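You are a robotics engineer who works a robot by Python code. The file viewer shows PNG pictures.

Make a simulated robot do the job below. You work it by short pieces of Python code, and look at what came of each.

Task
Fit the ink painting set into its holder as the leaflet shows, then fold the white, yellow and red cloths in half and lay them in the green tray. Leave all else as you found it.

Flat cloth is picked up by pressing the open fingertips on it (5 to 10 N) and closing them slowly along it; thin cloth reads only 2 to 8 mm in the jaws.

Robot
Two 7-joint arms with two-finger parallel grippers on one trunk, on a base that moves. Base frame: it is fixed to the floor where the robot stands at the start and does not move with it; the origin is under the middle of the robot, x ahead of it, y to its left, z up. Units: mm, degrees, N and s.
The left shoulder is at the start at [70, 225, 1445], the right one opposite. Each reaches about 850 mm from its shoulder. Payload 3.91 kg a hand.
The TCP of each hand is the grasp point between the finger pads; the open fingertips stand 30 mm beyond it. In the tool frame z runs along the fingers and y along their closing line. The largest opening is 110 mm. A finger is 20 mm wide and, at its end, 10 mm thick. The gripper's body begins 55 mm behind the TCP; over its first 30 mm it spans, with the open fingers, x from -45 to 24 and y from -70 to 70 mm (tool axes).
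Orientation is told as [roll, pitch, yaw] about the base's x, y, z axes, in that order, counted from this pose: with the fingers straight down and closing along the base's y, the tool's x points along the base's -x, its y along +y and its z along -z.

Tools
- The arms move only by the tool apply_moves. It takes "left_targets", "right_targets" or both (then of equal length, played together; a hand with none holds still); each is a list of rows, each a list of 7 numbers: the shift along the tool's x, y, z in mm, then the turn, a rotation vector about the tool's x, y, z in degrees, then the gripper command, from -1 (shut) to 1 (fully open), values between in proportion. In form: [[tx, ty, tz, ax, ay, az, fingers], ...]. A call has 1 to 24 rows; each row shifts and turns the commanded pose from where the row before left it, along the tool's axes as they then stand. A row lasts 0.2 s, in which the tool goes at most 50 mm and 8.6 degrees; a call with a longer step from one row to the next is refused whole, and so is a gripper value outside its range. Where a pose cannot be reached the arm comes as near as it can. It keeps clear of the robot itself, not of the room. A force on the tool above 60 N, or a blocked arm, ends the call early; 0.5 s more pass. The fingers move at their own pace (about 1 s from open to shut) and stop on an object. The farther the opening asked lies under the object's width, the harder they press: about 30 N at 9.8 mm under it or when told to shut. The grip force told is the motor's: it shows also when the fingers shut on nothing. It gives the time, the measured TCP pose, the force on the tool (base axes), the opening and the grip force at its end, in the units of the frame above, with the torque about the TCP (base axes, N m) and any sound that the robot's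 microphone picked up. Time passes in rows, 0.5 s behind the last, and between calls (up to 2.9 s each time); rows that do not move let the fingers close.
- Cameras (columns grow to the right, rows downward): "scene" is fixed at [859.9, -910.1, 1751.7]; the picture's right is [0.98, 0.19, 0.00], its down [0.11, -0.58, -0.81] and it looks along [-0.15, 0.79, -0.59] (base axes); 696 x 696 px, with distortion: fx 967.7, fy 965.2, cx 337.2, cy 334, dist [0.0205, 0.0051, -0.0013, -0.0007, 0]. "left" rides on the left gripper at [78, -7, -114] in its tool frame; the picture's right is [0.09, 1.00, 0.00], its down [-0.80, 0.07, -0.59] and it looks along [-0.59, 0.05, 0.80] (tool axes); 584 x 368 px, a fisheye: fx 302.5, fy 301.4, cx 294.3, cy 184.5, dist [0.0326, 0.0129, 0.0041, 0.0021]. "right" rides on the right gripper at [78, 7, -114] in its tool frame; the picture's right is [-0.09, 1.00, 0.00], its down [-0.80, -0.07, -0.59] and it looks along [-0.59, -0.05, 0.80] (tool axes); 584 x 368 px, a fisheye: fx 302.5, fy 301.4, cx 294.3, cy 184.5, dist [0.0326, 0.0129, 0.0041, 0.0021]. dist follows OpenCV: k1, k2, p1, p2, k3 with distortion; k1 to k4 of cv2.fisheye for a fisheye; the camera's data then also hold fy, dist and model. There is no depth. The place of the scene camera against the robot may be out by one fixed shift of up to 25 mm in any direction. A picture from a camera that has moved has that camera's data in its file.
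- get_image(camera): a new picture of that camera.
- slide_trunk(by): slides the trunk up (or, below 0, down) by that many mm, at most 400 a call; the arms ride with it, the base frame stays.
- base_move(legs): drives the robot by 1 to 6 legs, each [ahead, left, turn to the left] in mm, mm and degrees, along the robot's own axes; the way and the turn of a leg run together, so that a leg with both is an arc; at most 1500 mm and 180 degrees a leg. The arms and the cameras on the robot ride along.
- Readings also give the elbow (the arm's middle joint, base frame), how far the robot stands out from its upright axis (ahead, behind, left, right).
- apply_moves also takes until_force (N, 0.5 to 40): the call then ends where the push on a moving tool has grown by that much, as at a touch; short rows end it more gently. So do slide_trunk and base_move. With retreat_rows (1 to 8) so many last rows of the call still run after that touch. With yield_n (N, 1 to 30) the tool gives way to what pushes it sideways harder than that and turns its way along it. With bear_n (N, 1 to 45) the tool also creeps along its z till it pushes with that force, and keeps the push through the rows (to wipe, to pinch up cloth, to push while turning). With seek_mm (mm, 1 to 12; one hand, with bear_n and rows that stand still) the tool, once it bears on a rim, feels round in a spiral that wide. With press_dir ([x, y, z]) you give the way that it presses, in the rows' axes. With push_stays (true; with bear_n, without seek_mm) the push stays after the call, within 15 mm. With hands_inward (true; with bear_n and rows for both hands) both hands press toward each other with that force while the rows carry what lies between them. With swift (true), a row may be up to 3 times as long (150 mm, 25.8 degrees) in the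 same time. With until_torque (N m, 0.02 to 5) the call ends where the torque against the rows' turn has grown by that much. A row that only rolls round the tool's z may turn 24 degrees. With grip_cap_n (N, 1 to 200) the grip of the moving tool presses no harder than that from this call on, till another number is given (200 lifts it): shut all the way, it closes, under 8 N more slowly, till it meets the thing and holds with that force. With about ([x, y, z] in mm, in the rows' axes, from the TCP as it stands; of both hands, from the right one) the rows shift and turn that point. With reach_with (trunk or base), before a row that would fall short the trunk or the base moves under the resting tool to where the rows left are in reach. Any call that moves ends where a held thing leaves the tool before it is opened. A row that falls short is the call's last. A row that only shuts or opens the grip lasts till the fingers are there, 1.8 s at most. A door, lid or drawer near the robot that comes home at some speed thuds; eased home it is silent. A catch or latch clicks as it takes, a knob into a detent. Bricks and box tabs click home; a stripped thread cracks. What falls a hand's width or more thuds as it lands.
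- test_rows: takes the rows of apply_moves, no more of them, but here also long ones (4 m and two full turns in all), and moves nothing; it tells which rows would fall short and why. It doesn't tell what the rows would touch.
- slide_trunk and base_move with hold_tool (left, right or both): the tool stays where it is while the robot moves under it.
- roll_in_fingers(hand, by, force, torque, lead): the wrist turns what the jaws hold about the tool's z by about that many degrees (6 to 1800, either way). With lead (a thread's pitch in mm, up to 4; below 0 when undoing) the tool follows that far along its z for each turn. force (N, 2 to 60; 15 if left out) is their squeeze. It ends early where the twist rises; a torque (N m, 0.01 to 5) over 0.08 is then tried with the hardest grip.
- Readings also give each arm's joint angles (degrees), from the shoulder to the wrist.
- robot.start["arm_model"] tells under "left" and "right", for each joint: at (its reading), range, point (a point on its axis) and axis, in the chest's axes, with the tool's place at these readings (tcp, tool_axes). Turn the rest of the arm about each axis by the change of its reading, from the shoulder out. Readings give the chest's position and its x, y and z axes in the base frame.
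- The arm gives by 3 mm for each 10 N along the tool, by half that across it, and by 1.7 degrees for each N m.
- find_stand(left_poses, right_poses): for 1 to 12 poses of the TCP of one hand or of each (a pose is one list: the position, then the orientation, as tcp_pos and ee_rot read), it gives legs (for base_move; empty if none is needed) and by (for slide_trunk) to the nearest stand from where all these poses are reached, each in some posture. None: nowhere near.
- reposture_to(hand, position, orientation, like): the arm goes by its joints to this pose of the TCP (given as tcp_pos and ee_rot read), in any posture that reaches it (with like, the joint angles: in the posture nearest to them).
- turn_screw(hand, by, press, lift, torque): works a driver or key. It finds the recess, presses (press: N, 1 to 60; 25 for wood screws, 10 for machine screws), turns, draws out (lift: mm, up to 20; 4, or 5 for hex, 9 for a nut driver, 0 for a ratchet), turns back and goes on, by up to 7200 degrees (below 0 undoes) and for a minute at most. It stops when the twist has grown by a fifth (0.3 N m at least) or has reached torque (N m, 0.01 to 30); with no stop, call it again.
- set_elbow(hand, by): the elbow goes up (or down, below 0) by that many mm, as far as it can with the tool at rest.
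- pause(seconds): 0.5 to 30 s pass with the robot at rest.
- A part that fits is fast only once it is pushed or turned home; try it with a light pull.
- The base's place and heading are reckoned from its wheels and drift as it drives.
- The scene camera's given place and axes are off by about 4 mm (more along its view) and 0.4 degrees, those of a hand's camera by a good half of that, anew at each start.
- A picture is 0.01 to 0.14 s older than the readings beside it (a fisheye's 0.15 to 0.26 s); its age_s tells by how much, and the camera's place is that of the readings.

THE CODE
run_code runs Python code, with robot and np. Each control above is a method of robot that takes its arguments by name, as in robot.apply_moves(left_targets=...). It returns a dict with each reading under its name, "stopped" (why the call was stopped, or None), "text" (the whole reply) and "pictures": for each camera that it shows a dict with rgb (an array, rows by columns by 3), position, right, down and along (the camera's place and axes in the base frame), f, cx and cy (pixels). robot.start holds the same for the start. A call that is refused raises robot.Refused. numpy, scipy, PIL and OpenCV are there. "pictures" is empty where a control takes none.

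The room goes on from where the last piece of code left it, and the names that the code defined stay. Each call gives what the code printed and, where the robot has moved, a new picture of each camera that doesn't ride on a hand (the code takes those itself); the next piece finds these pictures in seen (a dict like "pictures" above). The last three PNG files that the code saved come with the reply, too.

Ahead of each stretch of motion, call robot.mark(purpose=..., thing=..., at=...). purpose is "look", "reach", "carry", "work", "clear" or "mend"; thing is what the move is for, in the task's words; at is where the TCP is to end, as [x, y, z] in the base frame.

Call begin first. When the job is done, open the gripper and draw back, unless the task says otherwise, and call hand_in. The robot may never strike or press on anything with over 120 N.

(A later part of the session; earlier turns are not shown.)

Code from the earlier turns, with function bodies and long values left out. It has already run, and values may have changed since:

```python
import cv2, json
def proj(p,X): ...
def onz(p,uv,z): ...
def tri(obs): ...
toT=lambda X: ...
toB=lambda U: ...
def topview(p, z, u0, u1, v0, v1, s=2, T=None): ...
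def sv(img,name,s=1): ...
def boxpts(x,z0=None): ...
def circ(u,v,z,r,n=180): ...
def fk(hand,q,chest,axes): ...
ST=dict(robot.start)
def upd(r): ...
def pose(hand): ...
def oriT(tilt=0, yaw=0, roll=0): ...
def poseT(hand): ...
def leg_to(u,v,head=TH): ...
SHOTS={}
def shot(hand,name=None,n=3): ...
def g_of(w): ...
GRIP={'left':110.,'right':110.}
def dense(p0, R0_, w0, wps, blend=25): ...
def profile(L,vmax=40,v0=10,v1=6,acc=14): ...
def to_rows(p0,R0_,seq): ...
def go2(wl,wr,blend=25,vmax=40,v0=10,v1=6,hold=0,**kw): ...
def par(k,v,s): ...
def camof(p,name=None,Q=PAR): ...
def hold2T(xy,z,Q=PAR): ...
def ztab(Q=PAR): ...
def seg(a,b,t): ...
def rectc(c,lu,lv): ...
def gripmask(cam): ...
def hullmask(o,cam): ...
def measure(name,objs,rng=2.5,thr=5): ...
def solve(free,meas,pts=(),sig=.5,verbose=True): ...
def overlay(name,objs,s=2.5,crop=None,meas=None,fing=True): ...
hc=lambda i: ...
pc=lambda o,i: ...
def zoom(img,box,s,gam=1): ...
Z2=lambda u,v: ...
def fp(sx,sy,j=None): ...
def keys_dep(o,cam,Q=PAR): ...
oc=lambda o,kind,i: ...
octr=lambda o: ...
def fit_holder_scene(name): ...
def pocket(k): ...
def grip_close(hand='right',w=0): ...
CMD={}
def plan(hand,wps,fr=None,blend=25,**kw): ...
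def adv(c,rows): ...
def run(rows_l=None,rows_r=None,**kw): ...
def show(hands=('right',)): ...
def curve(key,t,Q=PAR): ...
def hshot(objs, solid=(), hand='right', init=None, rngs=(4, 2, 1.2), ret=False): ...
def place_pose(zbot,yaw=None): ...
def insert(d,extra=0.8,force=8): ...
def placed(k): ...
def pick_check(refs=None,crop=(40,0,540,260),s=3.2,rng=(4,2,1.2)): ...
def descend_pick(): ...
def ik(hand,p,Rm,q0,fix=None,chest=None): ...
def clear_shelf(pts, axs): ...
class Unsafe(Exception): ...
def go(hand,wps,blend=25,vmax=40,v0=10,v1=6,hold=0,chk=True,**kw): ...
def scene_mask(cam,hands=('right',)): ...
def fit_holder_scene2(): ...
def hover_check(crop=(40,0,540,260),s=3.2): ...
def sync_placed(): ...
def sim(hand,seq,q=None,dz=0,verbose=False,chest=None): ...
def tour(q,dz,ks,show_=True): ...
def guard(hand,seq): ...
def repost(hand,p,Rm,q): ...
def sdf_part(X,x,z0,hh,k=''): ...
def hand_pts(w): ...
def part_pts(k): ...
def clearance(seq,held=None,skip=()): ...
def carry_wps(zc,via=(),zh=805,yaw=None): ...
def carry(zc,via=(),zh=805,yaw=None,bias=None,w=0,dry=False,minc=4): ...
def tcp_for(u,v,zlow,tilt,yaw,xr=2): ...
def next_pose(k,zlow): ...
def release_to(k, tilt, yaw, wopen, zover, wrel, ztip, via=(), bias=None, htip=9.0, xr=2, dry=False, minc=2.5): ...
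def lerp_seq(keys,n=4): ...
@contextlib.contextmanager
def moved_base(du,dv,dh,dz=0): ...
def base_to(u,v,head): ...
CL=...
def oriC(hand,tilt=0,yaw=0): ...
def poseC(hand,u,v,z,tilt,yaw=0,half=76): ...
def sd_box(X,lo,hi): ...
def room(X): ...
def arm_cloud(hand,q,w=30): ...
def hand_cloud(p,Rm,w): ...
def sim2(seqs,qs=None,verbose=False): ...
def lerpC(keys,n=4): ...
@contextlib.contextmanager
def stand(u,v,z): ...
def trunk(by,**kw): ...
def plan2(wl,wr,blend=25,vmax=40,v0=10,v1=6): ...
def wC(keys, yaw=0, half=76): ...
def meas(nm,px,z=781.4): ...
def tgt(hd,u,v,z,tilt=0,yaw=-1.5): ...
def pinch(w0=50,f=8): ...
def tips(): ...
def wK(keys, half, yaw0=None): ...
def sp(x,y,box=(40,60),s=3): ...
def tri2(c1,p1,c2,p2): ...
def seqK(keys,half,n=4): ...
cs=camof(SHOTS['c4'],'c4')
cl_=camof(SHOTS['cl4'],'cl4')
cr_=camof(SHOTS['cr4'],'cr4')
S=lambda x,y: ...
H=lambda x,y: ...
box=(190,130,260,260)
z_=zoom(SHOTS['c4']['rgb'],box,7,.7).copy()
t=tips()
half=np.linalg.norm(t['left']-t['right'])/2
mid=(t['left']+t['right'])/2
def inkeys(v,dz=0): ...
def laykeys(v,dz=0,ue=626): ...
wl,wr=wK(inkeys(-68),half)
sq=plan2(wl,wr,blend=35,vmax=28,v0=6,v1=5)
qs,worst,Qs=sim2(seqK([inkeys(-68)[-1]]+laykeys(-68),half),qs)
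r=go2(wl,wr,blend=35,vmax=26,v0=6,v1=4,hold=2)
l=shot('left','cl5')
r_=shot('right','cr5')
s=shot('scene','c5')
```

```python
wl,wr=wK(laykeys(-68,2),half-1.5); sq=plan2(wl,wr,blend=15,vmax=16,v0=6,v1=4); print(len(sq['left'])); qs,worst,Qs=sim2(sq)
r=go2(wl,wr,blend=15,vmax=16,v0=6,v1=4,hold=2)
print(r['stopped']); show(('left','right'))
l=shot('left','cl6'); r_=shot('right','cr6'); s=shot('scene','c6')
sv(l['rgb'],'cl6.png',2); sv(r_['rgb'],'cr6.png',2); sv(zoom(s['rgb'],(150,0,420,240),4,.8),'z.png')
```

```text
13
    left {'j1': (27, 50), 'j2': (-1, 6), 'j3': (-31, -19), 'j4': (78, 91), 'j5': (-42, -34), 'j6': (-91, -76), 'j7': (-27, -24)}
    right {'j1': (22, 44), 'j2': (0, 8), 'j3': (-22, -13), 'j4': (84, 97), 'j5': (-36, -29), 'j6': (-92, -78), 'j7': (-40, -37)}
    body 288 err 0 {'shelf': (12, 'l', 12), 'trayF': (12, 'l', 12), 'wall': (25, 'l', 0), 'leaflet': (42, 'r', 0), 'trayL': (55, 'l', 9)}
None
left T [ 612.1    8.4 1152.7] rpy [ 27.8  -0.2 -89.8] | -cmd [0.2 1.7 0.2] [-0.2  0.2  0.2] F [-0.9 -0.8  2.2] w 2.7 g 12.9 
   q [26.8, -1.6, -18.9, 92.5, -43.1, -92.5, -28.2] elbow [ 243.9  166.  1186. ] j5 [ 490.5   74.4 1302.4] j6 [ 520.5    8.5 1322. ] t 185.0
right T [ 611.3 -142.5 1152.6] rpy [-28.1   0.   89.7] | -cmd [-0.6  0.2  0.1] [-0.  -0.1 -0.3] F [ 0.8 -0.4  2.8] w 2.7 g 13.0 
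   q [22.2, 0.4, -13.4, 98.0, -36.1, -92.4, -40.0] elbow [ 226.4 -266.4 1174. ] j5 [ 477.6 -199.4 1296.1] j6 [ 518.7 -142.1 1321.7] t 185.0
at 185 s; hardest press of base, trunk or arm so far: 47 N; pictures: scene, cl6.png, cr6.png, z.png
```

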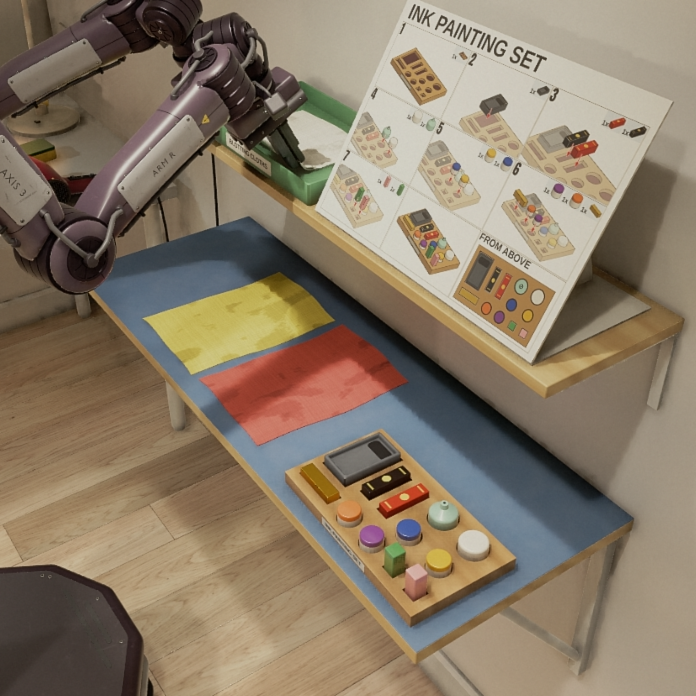

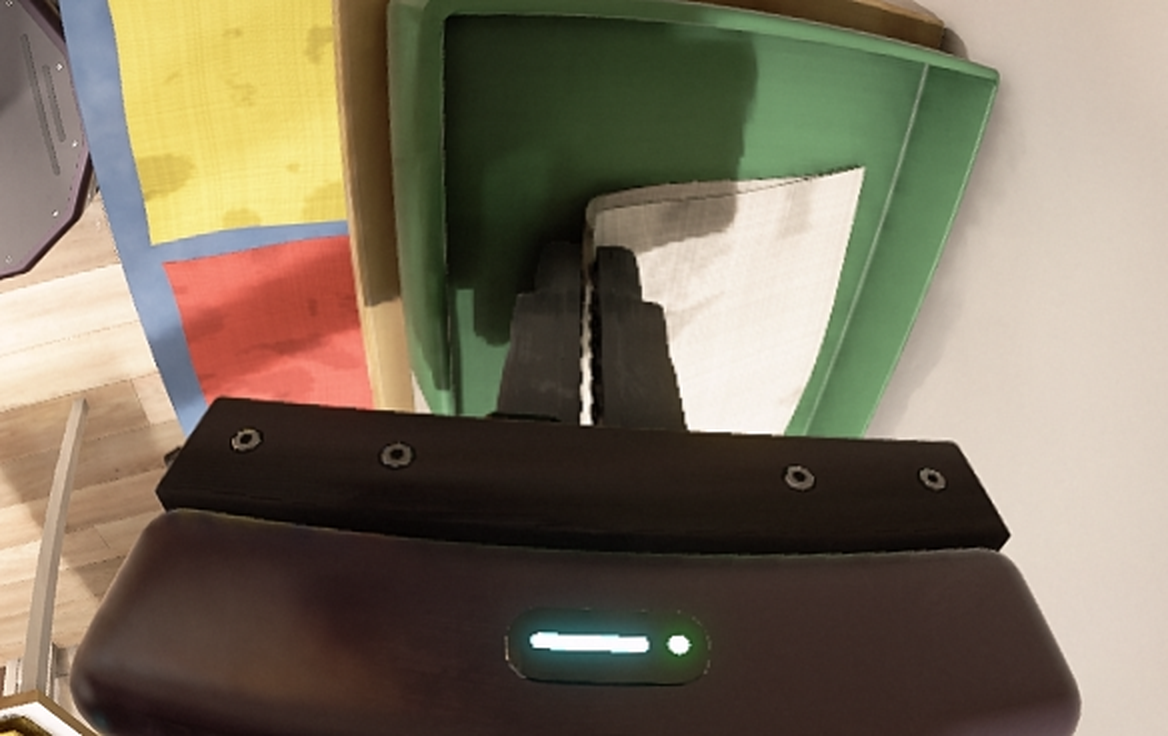

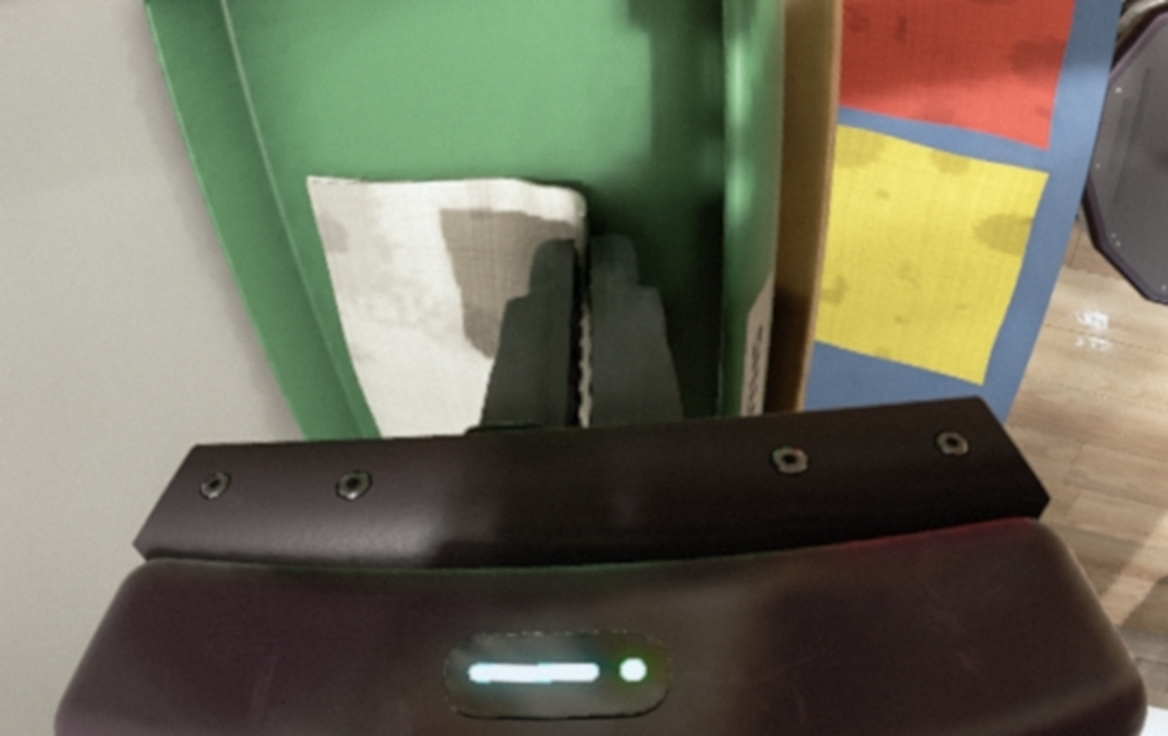

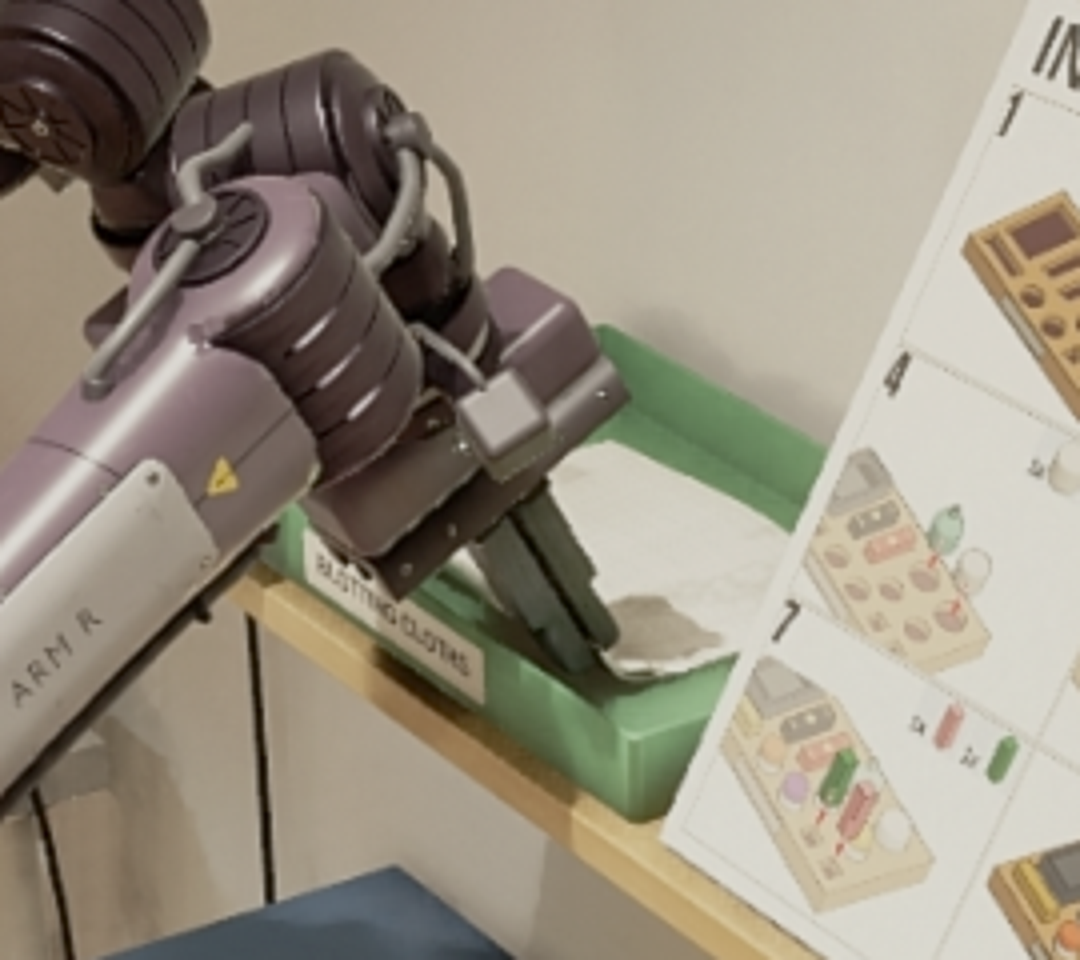

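```python
def outkeys(v,v2,dz=0,ue=626): return [(ue-9,v,1152+dz,28,0,16),(ue-40,v+.25*(v2-v),1182+dz,34,0,16),(545,v+.7*(v2-v),1180,40,0,26),(512,v2,1150,42,0,50)]
GR=dict(GRIP); GRIP['left']=GRIP['right']=16
wl,wr=wK(outkeys(-68,-5,2),75); sq=plan2(wl,wr,blend=20,vmax=32,v0=5,v1=10); print(len(sq['left'])); qs,worst,Qs=sim2(sq); GRIP.update(GR)
print(np.array([ (a[0]+a[1]@[0,0,30]) for a in sq['right']]))
def downkeys(v,u=583): return [(560,v,930,38,0,50),(u-14,v,845,22,-1,50),(u,v,802,0,-1.5,50)]
with stand(24.4,-44.6,1301):
    qs2,worst,Qs=sim2(seqK([(512,-5,1007,42,0,50)]+downkeys(-5),76),qs)
```

```text
8
    left {'j1': (5, 27), 'j2': (-4, 20), 'j3': (-21, -16), 'j4': (92, 128), 'j5': (-48, -43), 'j6': (-98, -85), 'j7': (-30, -13)}
    right {'j1': (16, 22), 'j2': (-2, 20), 'j3': (-42, -11), 'j4': (97, 121), 'j5': (-37, -34), 'j6': (-98, -92), 'j7': (-42, -8)}
    body 264 err 0 {'trayF': (5, 'l', 0), 'shelf': (13, 'l', 0), 'trayL': (47, 'l', 3), 'arms': (56, '', 7), 'leaflet': (73, 'r', 0)}
[[ 624.5 -142.8 1130.7]
 [ 618.1 -142.5 1148.2]
 [ 599.7 -134.2 1170.7]
 [ 577.2 -121.1 1182.4]
 [ 552.7 -104.3 1180. ]
 [ 531.7  -91.3 1167.9]
 [ 518.6  -83.8 1156. ]
 [ 512.   -80.  1150. ]]
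    left {'j1': (8, 33), 'j2': (0, 30), 'j3': (-35, -9), 'j4': (53, 124), 'j5': (-63, -39), 'j6': (-83, -73), 'j7': (-20, -7)}
    right {'j1': (20, 33), 'j2': (-6, 22), 'j3': (-49, -16), 'j4': (52, 118), 'j5': (-48, -32), 'j6': (-88, -77), 'j7': (-23, -5)}
    body 281 err 0 {'shelf': (13, 'r', 10), 'trayF': (33, 'l', 9), 'trayL': (33, 'l', 9), 'arms': (58, '', 11), 'trayR': (76, 'r', 11)}
at 185 s; hardest press of base, trunk or arm so far: 47 N; pictures: none, as the robot has not moved
```

```python
def outkeys(v,v2,dz=0,ue=626): return [(ue-4,v,1150+dz,31,0,16),(ue-34,v+.25*(v2-v),1184+dz,40,0,16),(545,v+.7*(v2-v),1184,44,0,26),(512,v2,1150,42,0,50)]
GR=dict(GRIP); GRIP['left']=GRIP['right']=16
wl,wr=wK(outkeys(-68,-5,2),75.5); sq=plan2(wl,wr,blend=20,vmax=32,v0=5,v1=10); print(len(sq['left'])); qs,worst,Qs=sim2(sq); GRIP.update(GR)
assert worst['trayF'][0]>=5 and min(np.array(Qs[h])[:,5].min() for h in Qs)>-97
robot.mark(purpose='clear',thing='white cloth',at=toB(wr[-1][0]).tolist())
r=run([[0,0,0,0,0,0,g_of(16)]],[[0,0,0,0,0,0,g_of(16)]]); print(r['stopped'])
l=shot('left','cl7',1); r_=shot('right','cr7',1)
r=go2(wl,wr,blend=20,vmax=32,v0=5,v1=10)
print(r['stopped']); show(('left','right'))
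l2=shot('left','cl8'); r2=shot('right','cr8'); s=shot('scene','c8')
sv(np.vstack([l['rgb'],l2['rgb']]),'cl8.png',1.5); sv(np.vstack([r_['rgb'],r2['rgb']]),'cr8.png',1.5); sv(zoom(s['rgb'],(180,60,380,220),5,.9),'z.png')
```

```text
9
    left {'j1': (5, 27), 'j2': (-1, 21), 'j3': (-22, -19), 'j4': (92, 128), 'j5': (-45, -42), 'j6': (-93, -85), 'j7': (-27, -15)}
    right {'j1': (18, 22), 'j2': (0, 21), 'j3': (-43, -13), 'j4': (97, 122), 'j5': (-36, -31), 'j6': (-93, -91), 'j7': (-40, -10)}
    body 287 err 0 {'trayF': (6, 'r', 0), 'shelf': (13, 'r', 0), 'trayL': (45, 'l', 4), 'arms': (56, '', 0), 'leaflet': (73, 'r', 0)}
None
None
left T [ 491.8   72.3 1173. ] rpy [ 42.3  -0.1 -89.9] | -cmd [-0.1  1.8  0.7] [-0.1 -0.3  0.1] F [-1.   1.9  2.2] w 49.8 g 0.1 
   q [5.5, 22.4, -22.4, 129.1, -44.0, -85.4, -15.1] elbow [ 136.9  287.8 1168. ] j5 [ 342.2  144.2 1305.4] j6 [ 360.8   72.1 1314.3] t 188.2
right T [ 491.5  -79.4 1172.7] rpy [-42.4  -0.2  89.4] | -cmd [-0.4  1.1  0.4] [ 0.2 -0.4 -0.6] F [ 0.1 -0.6  2.8] w 50.4 g 0.0 
   q [20.5, 22.1, -44.9, 122.6, -30.6, -92.6, -9.6] elbow [ 207.3 -369.3 1184. ] j5 [ 352.9 -152.3 1302.8] j6 [ 360.5  -78.5 1313.9] t 188.2
at 188 s; hardest press of base, trunk or arm so far: 47 N; pictures: scene, cl8.png, cr8.png, z.png
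```

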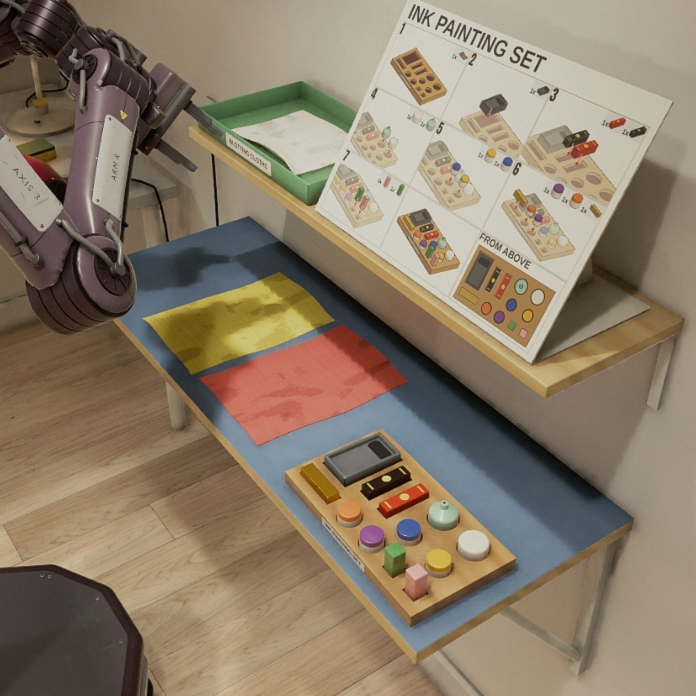

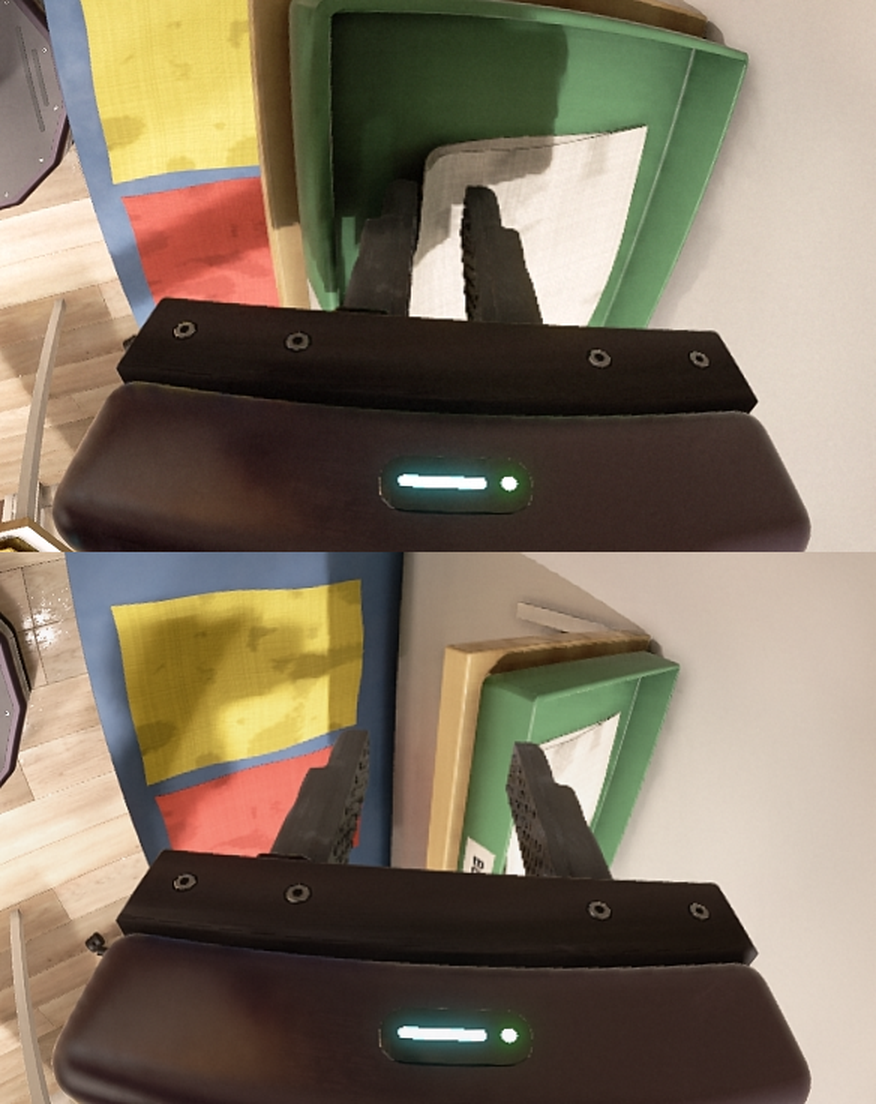

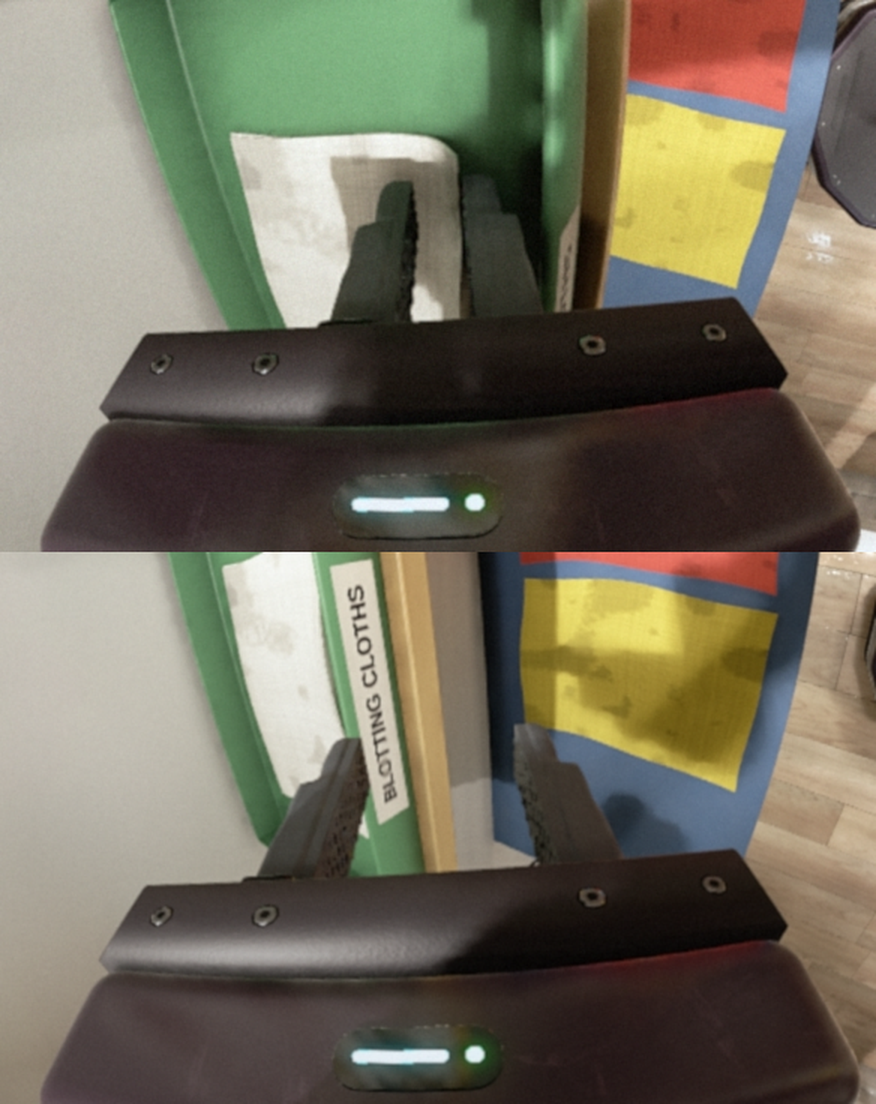

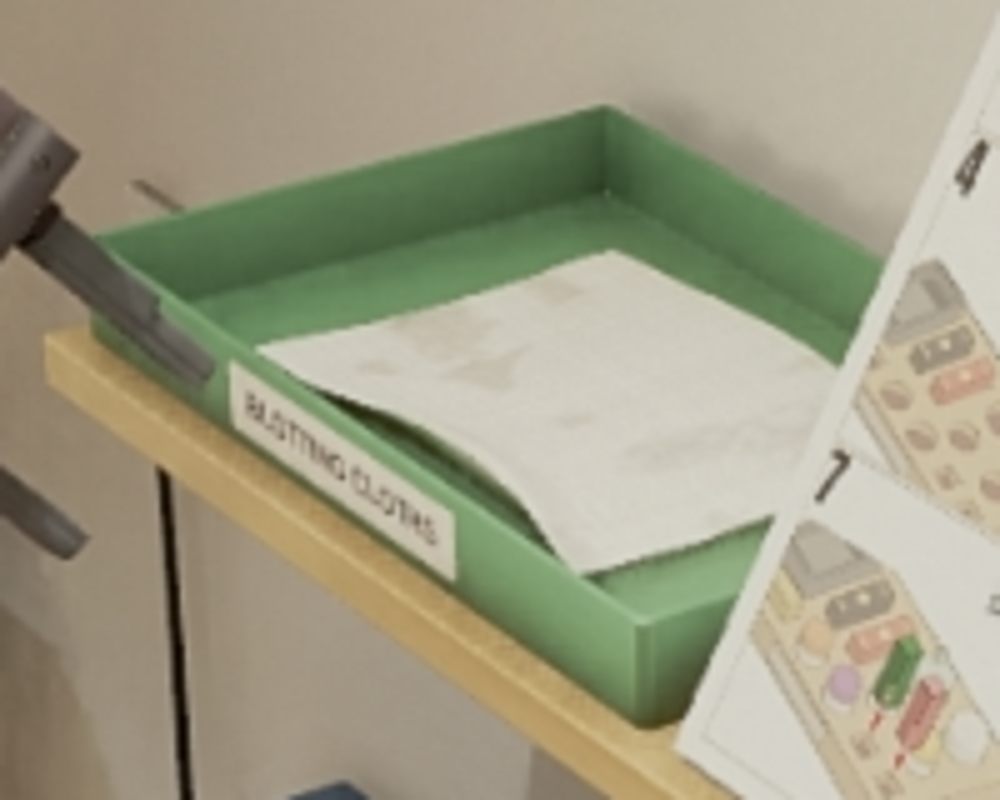

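```python
cs=camof(SHOTS['c8'],'c8'); S5=lambda x,y:sp(x,y,(180,60),5)
print(toT(onz(cs,np.array([S5(256,347),S5(612,250),S5(578,574),S5(440,432),S5(500,477)]),1116)))
im=topview(cs,1116,570,790,-260,90,s=3); sv(im,'tv0.png')
a=shot('left','cl8',5); b=shot('right','cr8',5)
sv(zoom(b['rgb'],(100,0,300,230),4,1.3),'z.png'); sv(zoom(a['rgb'],(300,60,470,230),5,1.3),'z2.png')
```

```text
[[ 610.2   22.7 1116. ]
 [ 743.2   23.4 1116. ]
 [ 608.1 -168.3 1116. ]
 [ 625.1  -63.8 1116. ]
 [ 623.5 -100.9 1116. ]]
at 188 s; hardest press of base, trunk or arm so far: 47 N; pictures: tv0.png, z.png, z2.png
```

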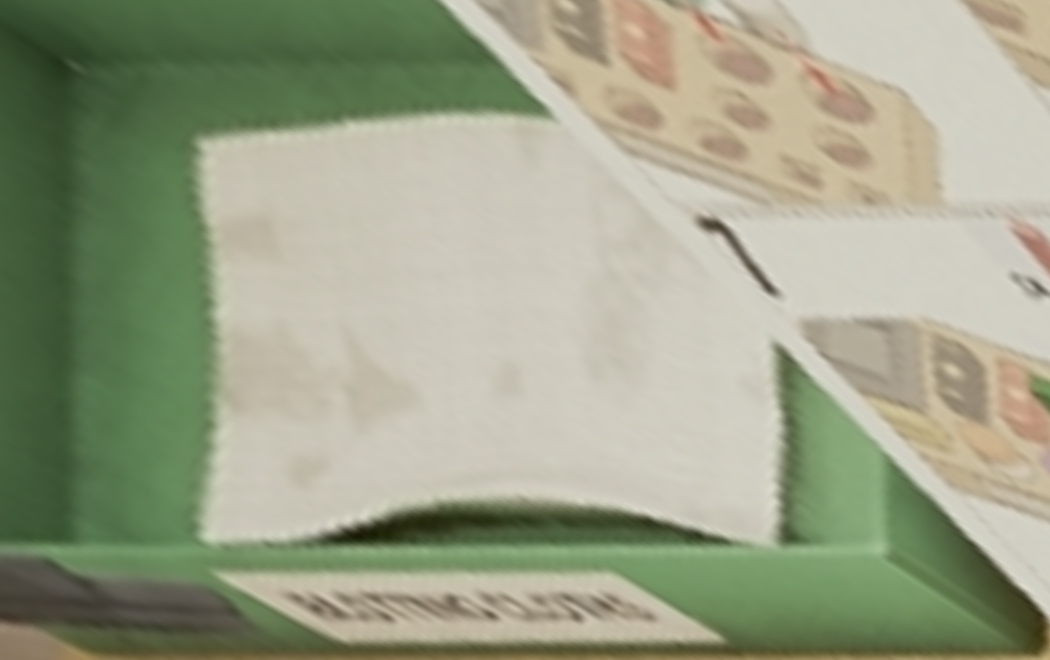

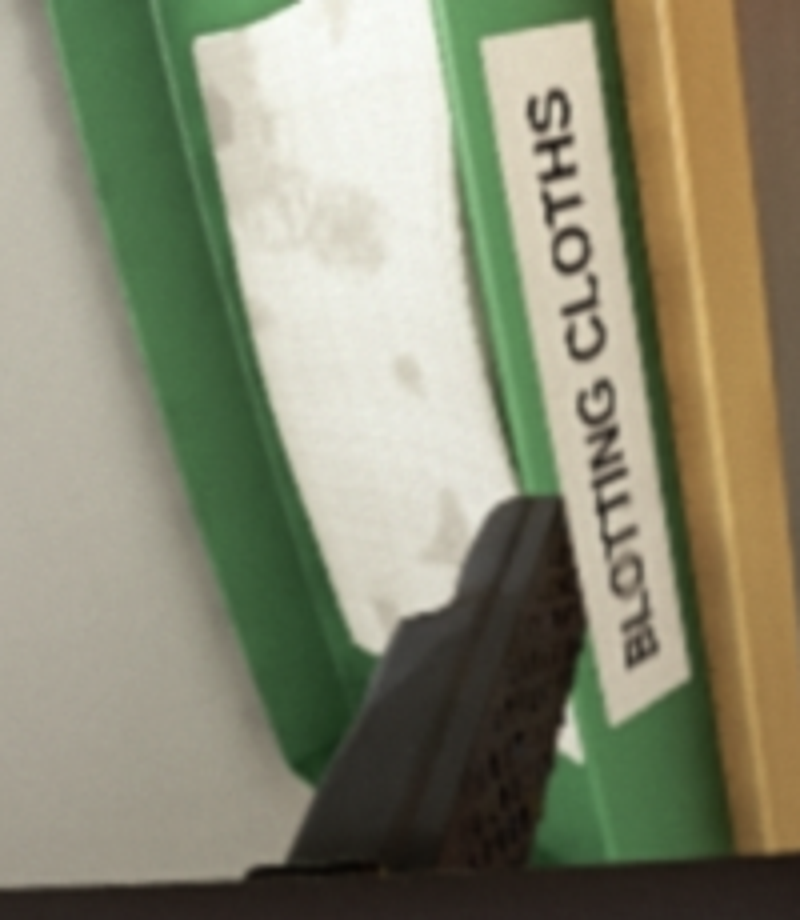

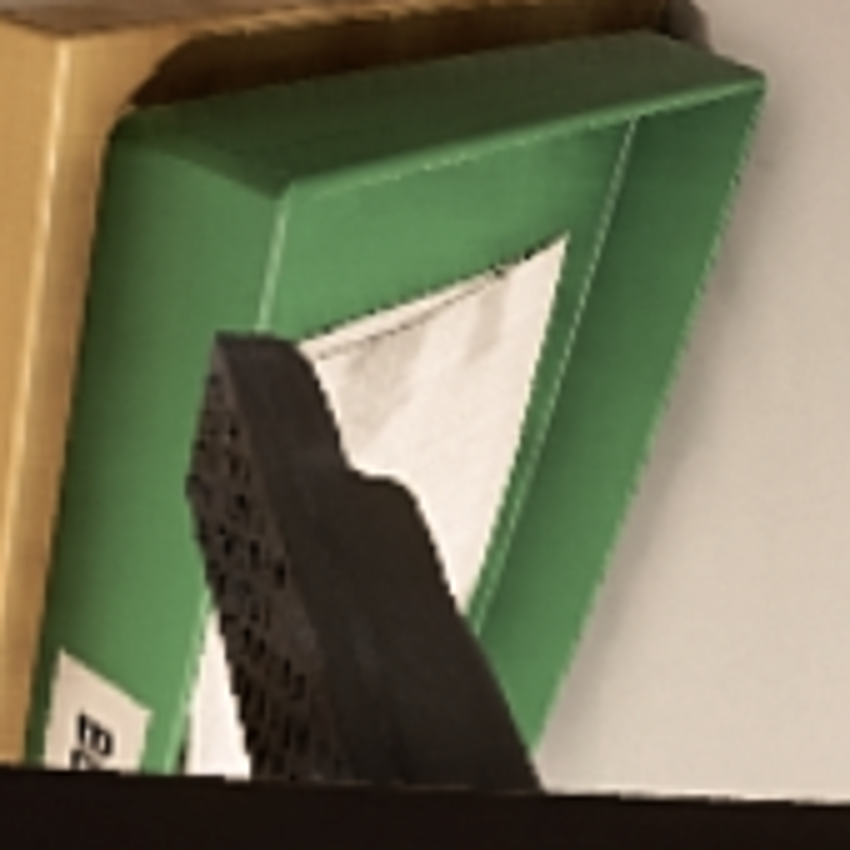

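```python
def downkeys(v,u=583): return [(552,v,925,38,0,50),(u-18,v,838,22,-1,50),(u,v,802,0,-1.5,50)]
robot.mark(purpose='reach',thing='yellow cloth',at=toB([582,-81,832]).tolist())
trunk(-143)
show(('left','right'))
for hd in CMD: CMD[hd]=(poseT(hd)[0],CMD[hd][1])
wl,wr=wK(downkeys(-6,584),76); sq=plan2(wl,wr,blend=35,vmax=36,v0=10,v1=5); print(len(sq['left'])); qs,worst,Qs=sim2(sq,verbose=True)
```

```text
chest z 1301.5 []
left T [ 491.1   71.9 1030.2] rpy [ 42.1  -0.1 -89.9] | -cmd [-0.9  1.4  1.1] [-0.1 -0.1  0.1] F [-0.9  0.2  3.8] w 49.8 g 0.1 
   q [5.3, 21.5, -21.8, 129.0, -44.7, -85.7, -15.4] elbow [ 135.4  283.6 1023. ] j5 [ 342.3  143.6 1162.7] j6 [ 360.9   71.5 1172. ] t 190.5
right T [ 491.3  -79.5 1029.7] rpy [-42.    0.1  89.4] | -cmd [-0.6  1.   0.6] [-0.1  0.  -0.6] F [0.1 0.1 3.2] w 50.4 g 0.0 
   q [20.4, 21.8, -45.0, 122.5, -29.1, -93.0, -11.3] elbow [ 207.3 -367.9 1041. ] j5 [ 351.9 -151.2 1159.1] j6 [ 360.8  -77.8 1171.8] t 190.5
12
0 [  6.5  22.5 -22.8 126.9 -44.4 -84.4 -14.6] [ 20.6  22.1 -44.8 120.7 -29.3 -90.8 -11.6]
1 [  9.3  25.8 -26.5 123.1 -42.9 -81.2 -11.7] [ 21.7  23.  -46.1 117.2 -29.  -87.7 -10.3]
2 [ 13.8  29.8 -32.6 117.3 -39.4 -76.5  -9.3] [ 23.8  24.  -48.6 111.7 -28.2 -83.   -8.9]
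3 [ 16.7  30.6 -36.7 111.2 -36.7 -72.8  -9.4] [ 24.9  23.5 -49.8 105.9 -27.7 -79.   -8.9]
4 [ 16.   24.  -31.6 103.2 -43.  -72.6 -11.6] [ 22.1  17.8 -43.5  98.6 -31.6 -78.3 -12.3]
5 [ 17.1  18.4 -27.8  94.5 -47.9 -72.8 -13.7] [ 21.2  12.4 -38.3  90.6 -34.9 -77.9 -15.2]
6 [ 19.4  12.7 -23.1  85.7 -53.  -74.7 -15.7] [ 21.7   6.9 -32.5  82.6 -38.5 -79.  -18.2]
7 [ 22.7   7.1 -17.7  76.8 -58.  -78.3 -17.6] [ 23.6   1.4 -26.2  74.8 -41.8 -81.6 -21.4]
8 [ 27.    2.9 -13.3  67.4 -60.6 -81.6 -19.7] [ 26.9  -2.8 -20.9  66.3 -43.4 -84.  -24.4]
9 [ 30.7   0.8 -11.1  59.9 -60.9 -83.3 -21.6] [ 30.   -5.2 -17.7  59.5 -43.7 -85.2 -26.5]
10 [ 33.3  -0.1 -10.1  55.  -60.5 -83.9 -22.9] [ 32.3  -6.4 -16.1  54.9 -43.4 -85.6 -27.8]
11 [ 34.1  -0.4  -9.8  53.3 -60.2 -84.  -23.4] [ 33.1  -6.8 -15.6  53.3 -43.2 -85.7 -28.3]
    left {'j1': (6, 34), 'j2': (0, 30), 'j3': (-36, -9), 'j4': (53, 126), 'j5': (-60, -36), 'j6': (-84, -72), 'j7': (-23, -9)}
    right {'j1': (20, 33), 'j2': (-6, 23), 'j3': (-49, -15), 'j4': (53, 120), 'j5': (-43, -27), 'j6': (-90, -77), 'j7': (-28, -8)}
    body 278 err 0 {'shelf': (18, 'r', 9), 'trayF': (37, 'r', 9), 'trayL': (39, 'l', 8), 'arms': (57, '', 0), 'trayR': (78, 'r', 11)}
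at 190 s; hardest press of base, trunk or arm so far: 47 N; pictures: scene
```

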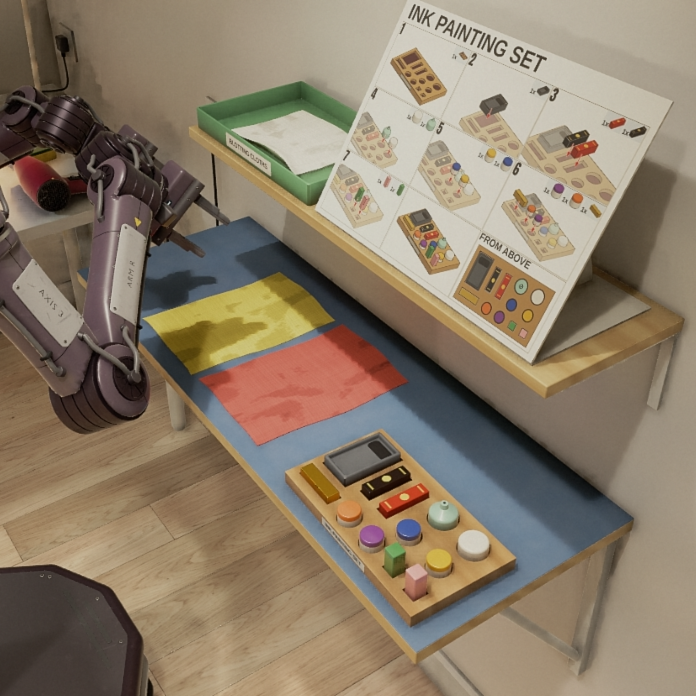

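```python
sv(zoom(SHOTS['cl0']['rgb'],(0,290,70,368),10,.7),'z.png'); sv(zoom(SHOTS['cr3']['rgb'],(20,30,170,190),6,.7),'z2.png')
a=shot('left','cl9',3); b=shot('right','cr9',3); sv(np.vstack([a['rgb'],b['rgb']]),'z3.png',1.6)
```

```text
at 190 s; hardest press of base, trunk or arm so far: 47 N; pictures: z.png, z2.png, z3.png
```

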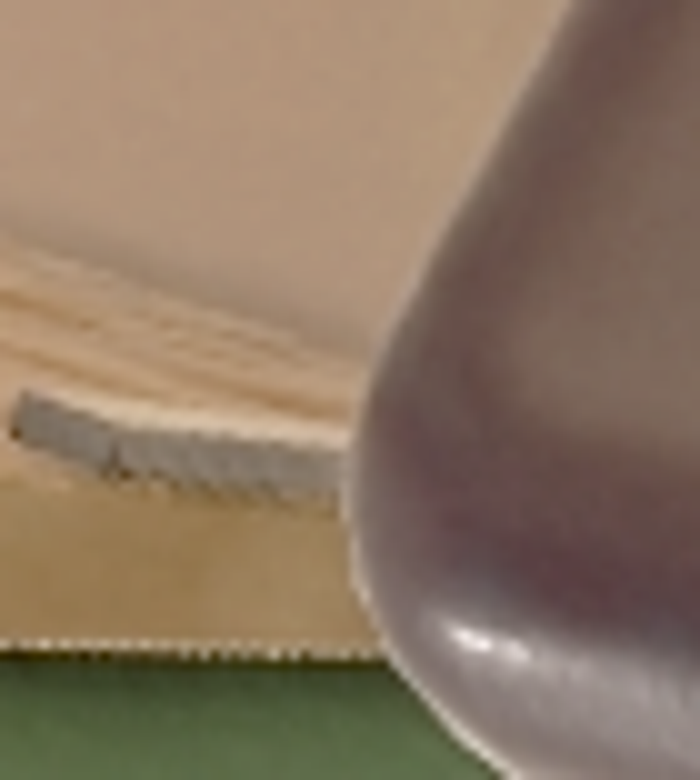

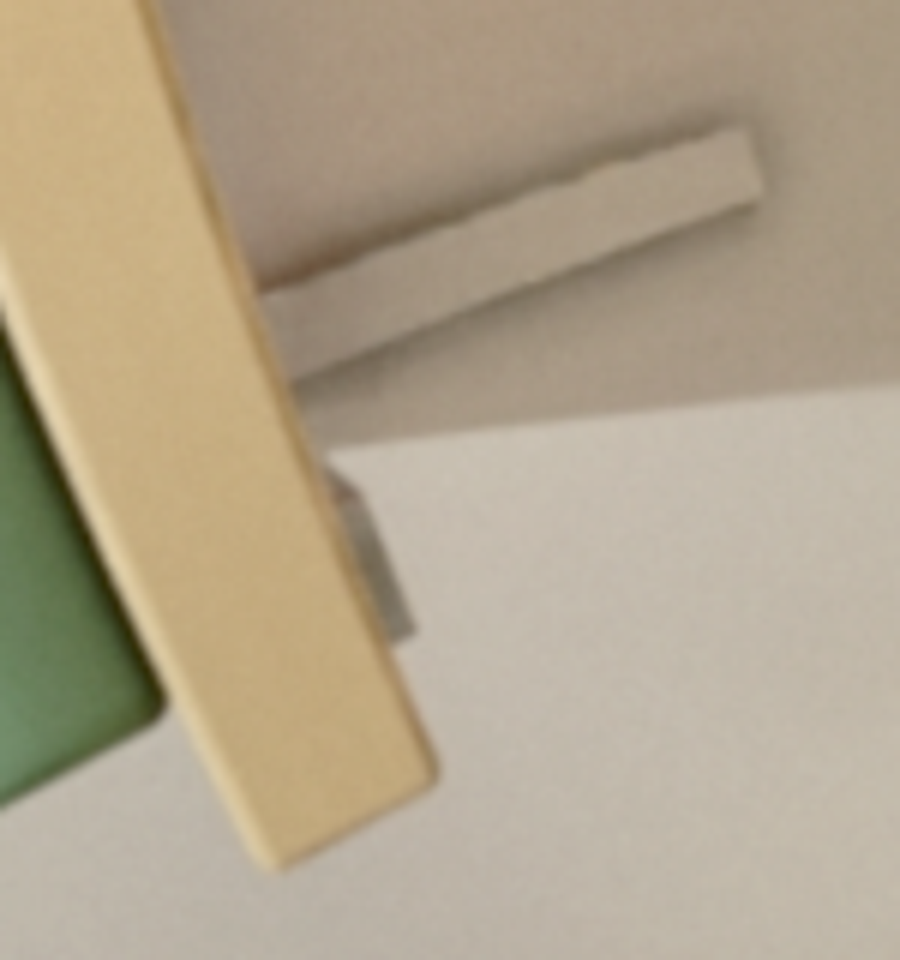

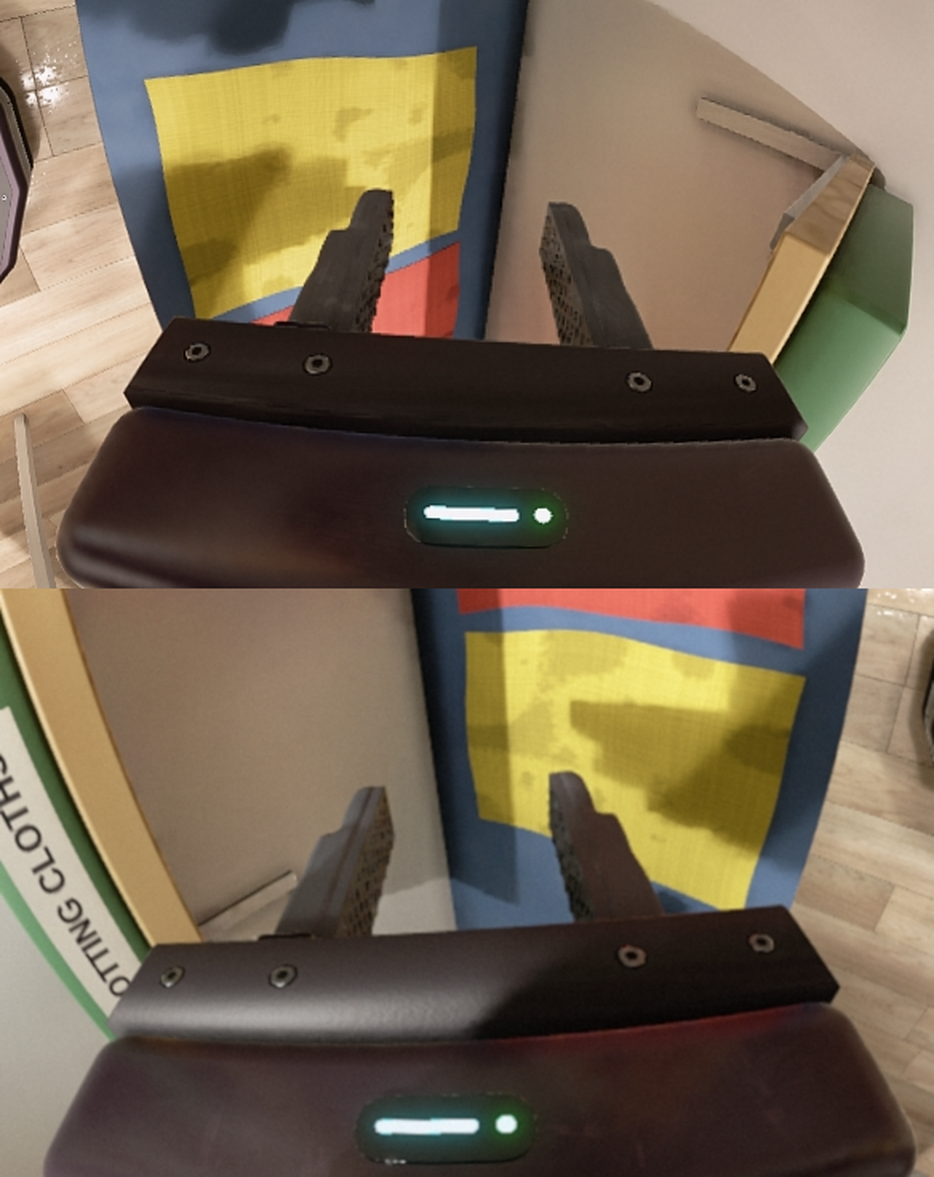

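```python
c3_=camof(SHOTS['cr3'],'cr3'); c9=camof(SHOTS['cl9'],'cl9'); c0_=camof(SHOTS['cl0'],'cl0')
for obs in ([(c3_,sp(414,634,(20,30),6)),(c9,np.array([783,215])/1.6-.2)],[(c3_,sp(360,494,(20,30),6)),(c9,np.array([771,246])/1.6-.2)],[(c3_,sp(360,494,(20,30),6)),(c0_,sp(22,392,(0,290),10))],[(c3_,sp(438,778,(20,30),6)),(c9,np.array([782,233])/1.6-.2)]):
    X,e=tri([(c,np.array([p],float)) for c,p in obs]); print(toT(X),e)
_room=room
def room(X):
    d=_room(X); d['bracket']=sd_box(X,[580,45,1085],[783,76,1093]); return d
qs,worst,Qs=sim2(sq)
```

```text
[ 594.4   88.1 1086.5] [0.8 0.8]
[ 596.7   74.  1086.3] [1.2 1.2]
[ 599.7   74.5 1083.5] [1.3 1.3]
[ 565.8   91.4 1092.3] [0.6 0.6]
    left {'j1': (6, 34), 'j2': (0, 30), 'j3': (-36, -9), 'j4': (53, 126), 'j5': (-60, -36), 'j6': (-84, -72), 'j7': (-23, -9)}
    right {'j1': (20, 33), 'j2': (-6, 23), 'j3': (-49, -15), 'j4': (53, 120), 'j5': (-43, -27), 'j6': (-90, -77), 'j7': (-28, -8)}
    body 278 err 0 {'shelf': (18, 'r', 9), 'bracket': (18, 'l', 8), 'trayF': (37, 'r', 9), 'trayL': (39, 'l', 8), 'arms': (57, '', 0)}
at 190 s; hardest press of base, trunk or arm so far: 47 N; pictures: none, as the robot has not moved
```

```python
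def room(X):
    d=_room(X); d['bracket']=sd_box(X,[590,62,1084],[783,90,1093]); return d
qs,worst,Qs=sim2(sq); assert min(v[0] for v in worst.values())>=15
r=go2(wl,wr,blend=35,vmax=36,v0=10,v1=5,hold=2)
print(r['stopped']); show(('left','right'))
l=shot('left','yl1'); r_=shot('right','yr1')
sv(l['rgb'],'cl1.png',2); sv(r_['rgb'],'cr1.png',2)
```

```text
left {'j1': (6, 34), 'j2': (0, 30), 'j3': (-36, -9), 'j4': (53, 126), 'j5': (-60, -36), 'j6': (-84, -72), 'j7': (-23, -9)}
    right {'j1': (20, 33), 'j2': (-6, 23), 'j3': (-49, -15), 'j4': (53, 120), 'j5': (-43, -27), 'j6': (-90, -77), 'j7': (-28, -8)}
    body 278 err 0 {'shelf': (18, 'r', 9), 'bracket': (18, 'l', 8), 'trayF': (37, 'r', 9), 'trayL': (39, 'l', 8), 'arms': (57, '', 0)}
None
left T [586.9  69.4 830.9] rpy [  0.   -0.1 -91.1] | -cmd [ 0.9 -0.6 -1.1] [-0.1  0.   0.4] F [-1.3  0.5  1.7] w 49.8 g 0.0 
   q [33.0, -0.7, -9.0, 55.0, -60.3, -85.0, -23.3] elbow [ 272.4  173.9 1061. ] j5 [ 556.   139.2 1028.3] j6 [ 584.2   70.  1022. ] t 193.6
right T [583.5 -82.5 831.9] rpy [-0.1  0.  87.9] | -cmd [ 1.5 -0.5 -0.1] [-0.  -0.1 -0.6] F [ 0.5 -1.3  2.6] w 50.4 g 0.0 
   q [32.1, -6.8, -15.3, 55.2, -43.2, -86.5, -27.9] elbow [ 268.9 -228.3 1060. ] j5 [ 543.2 -146.9 1028. ] j6 [ 580.6  -82.  1023.7] t 193.6
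at 194 s; hardest press of base, trunk or arm so far: 47 N; pictures: scene, cl1.png, cr1.png
```

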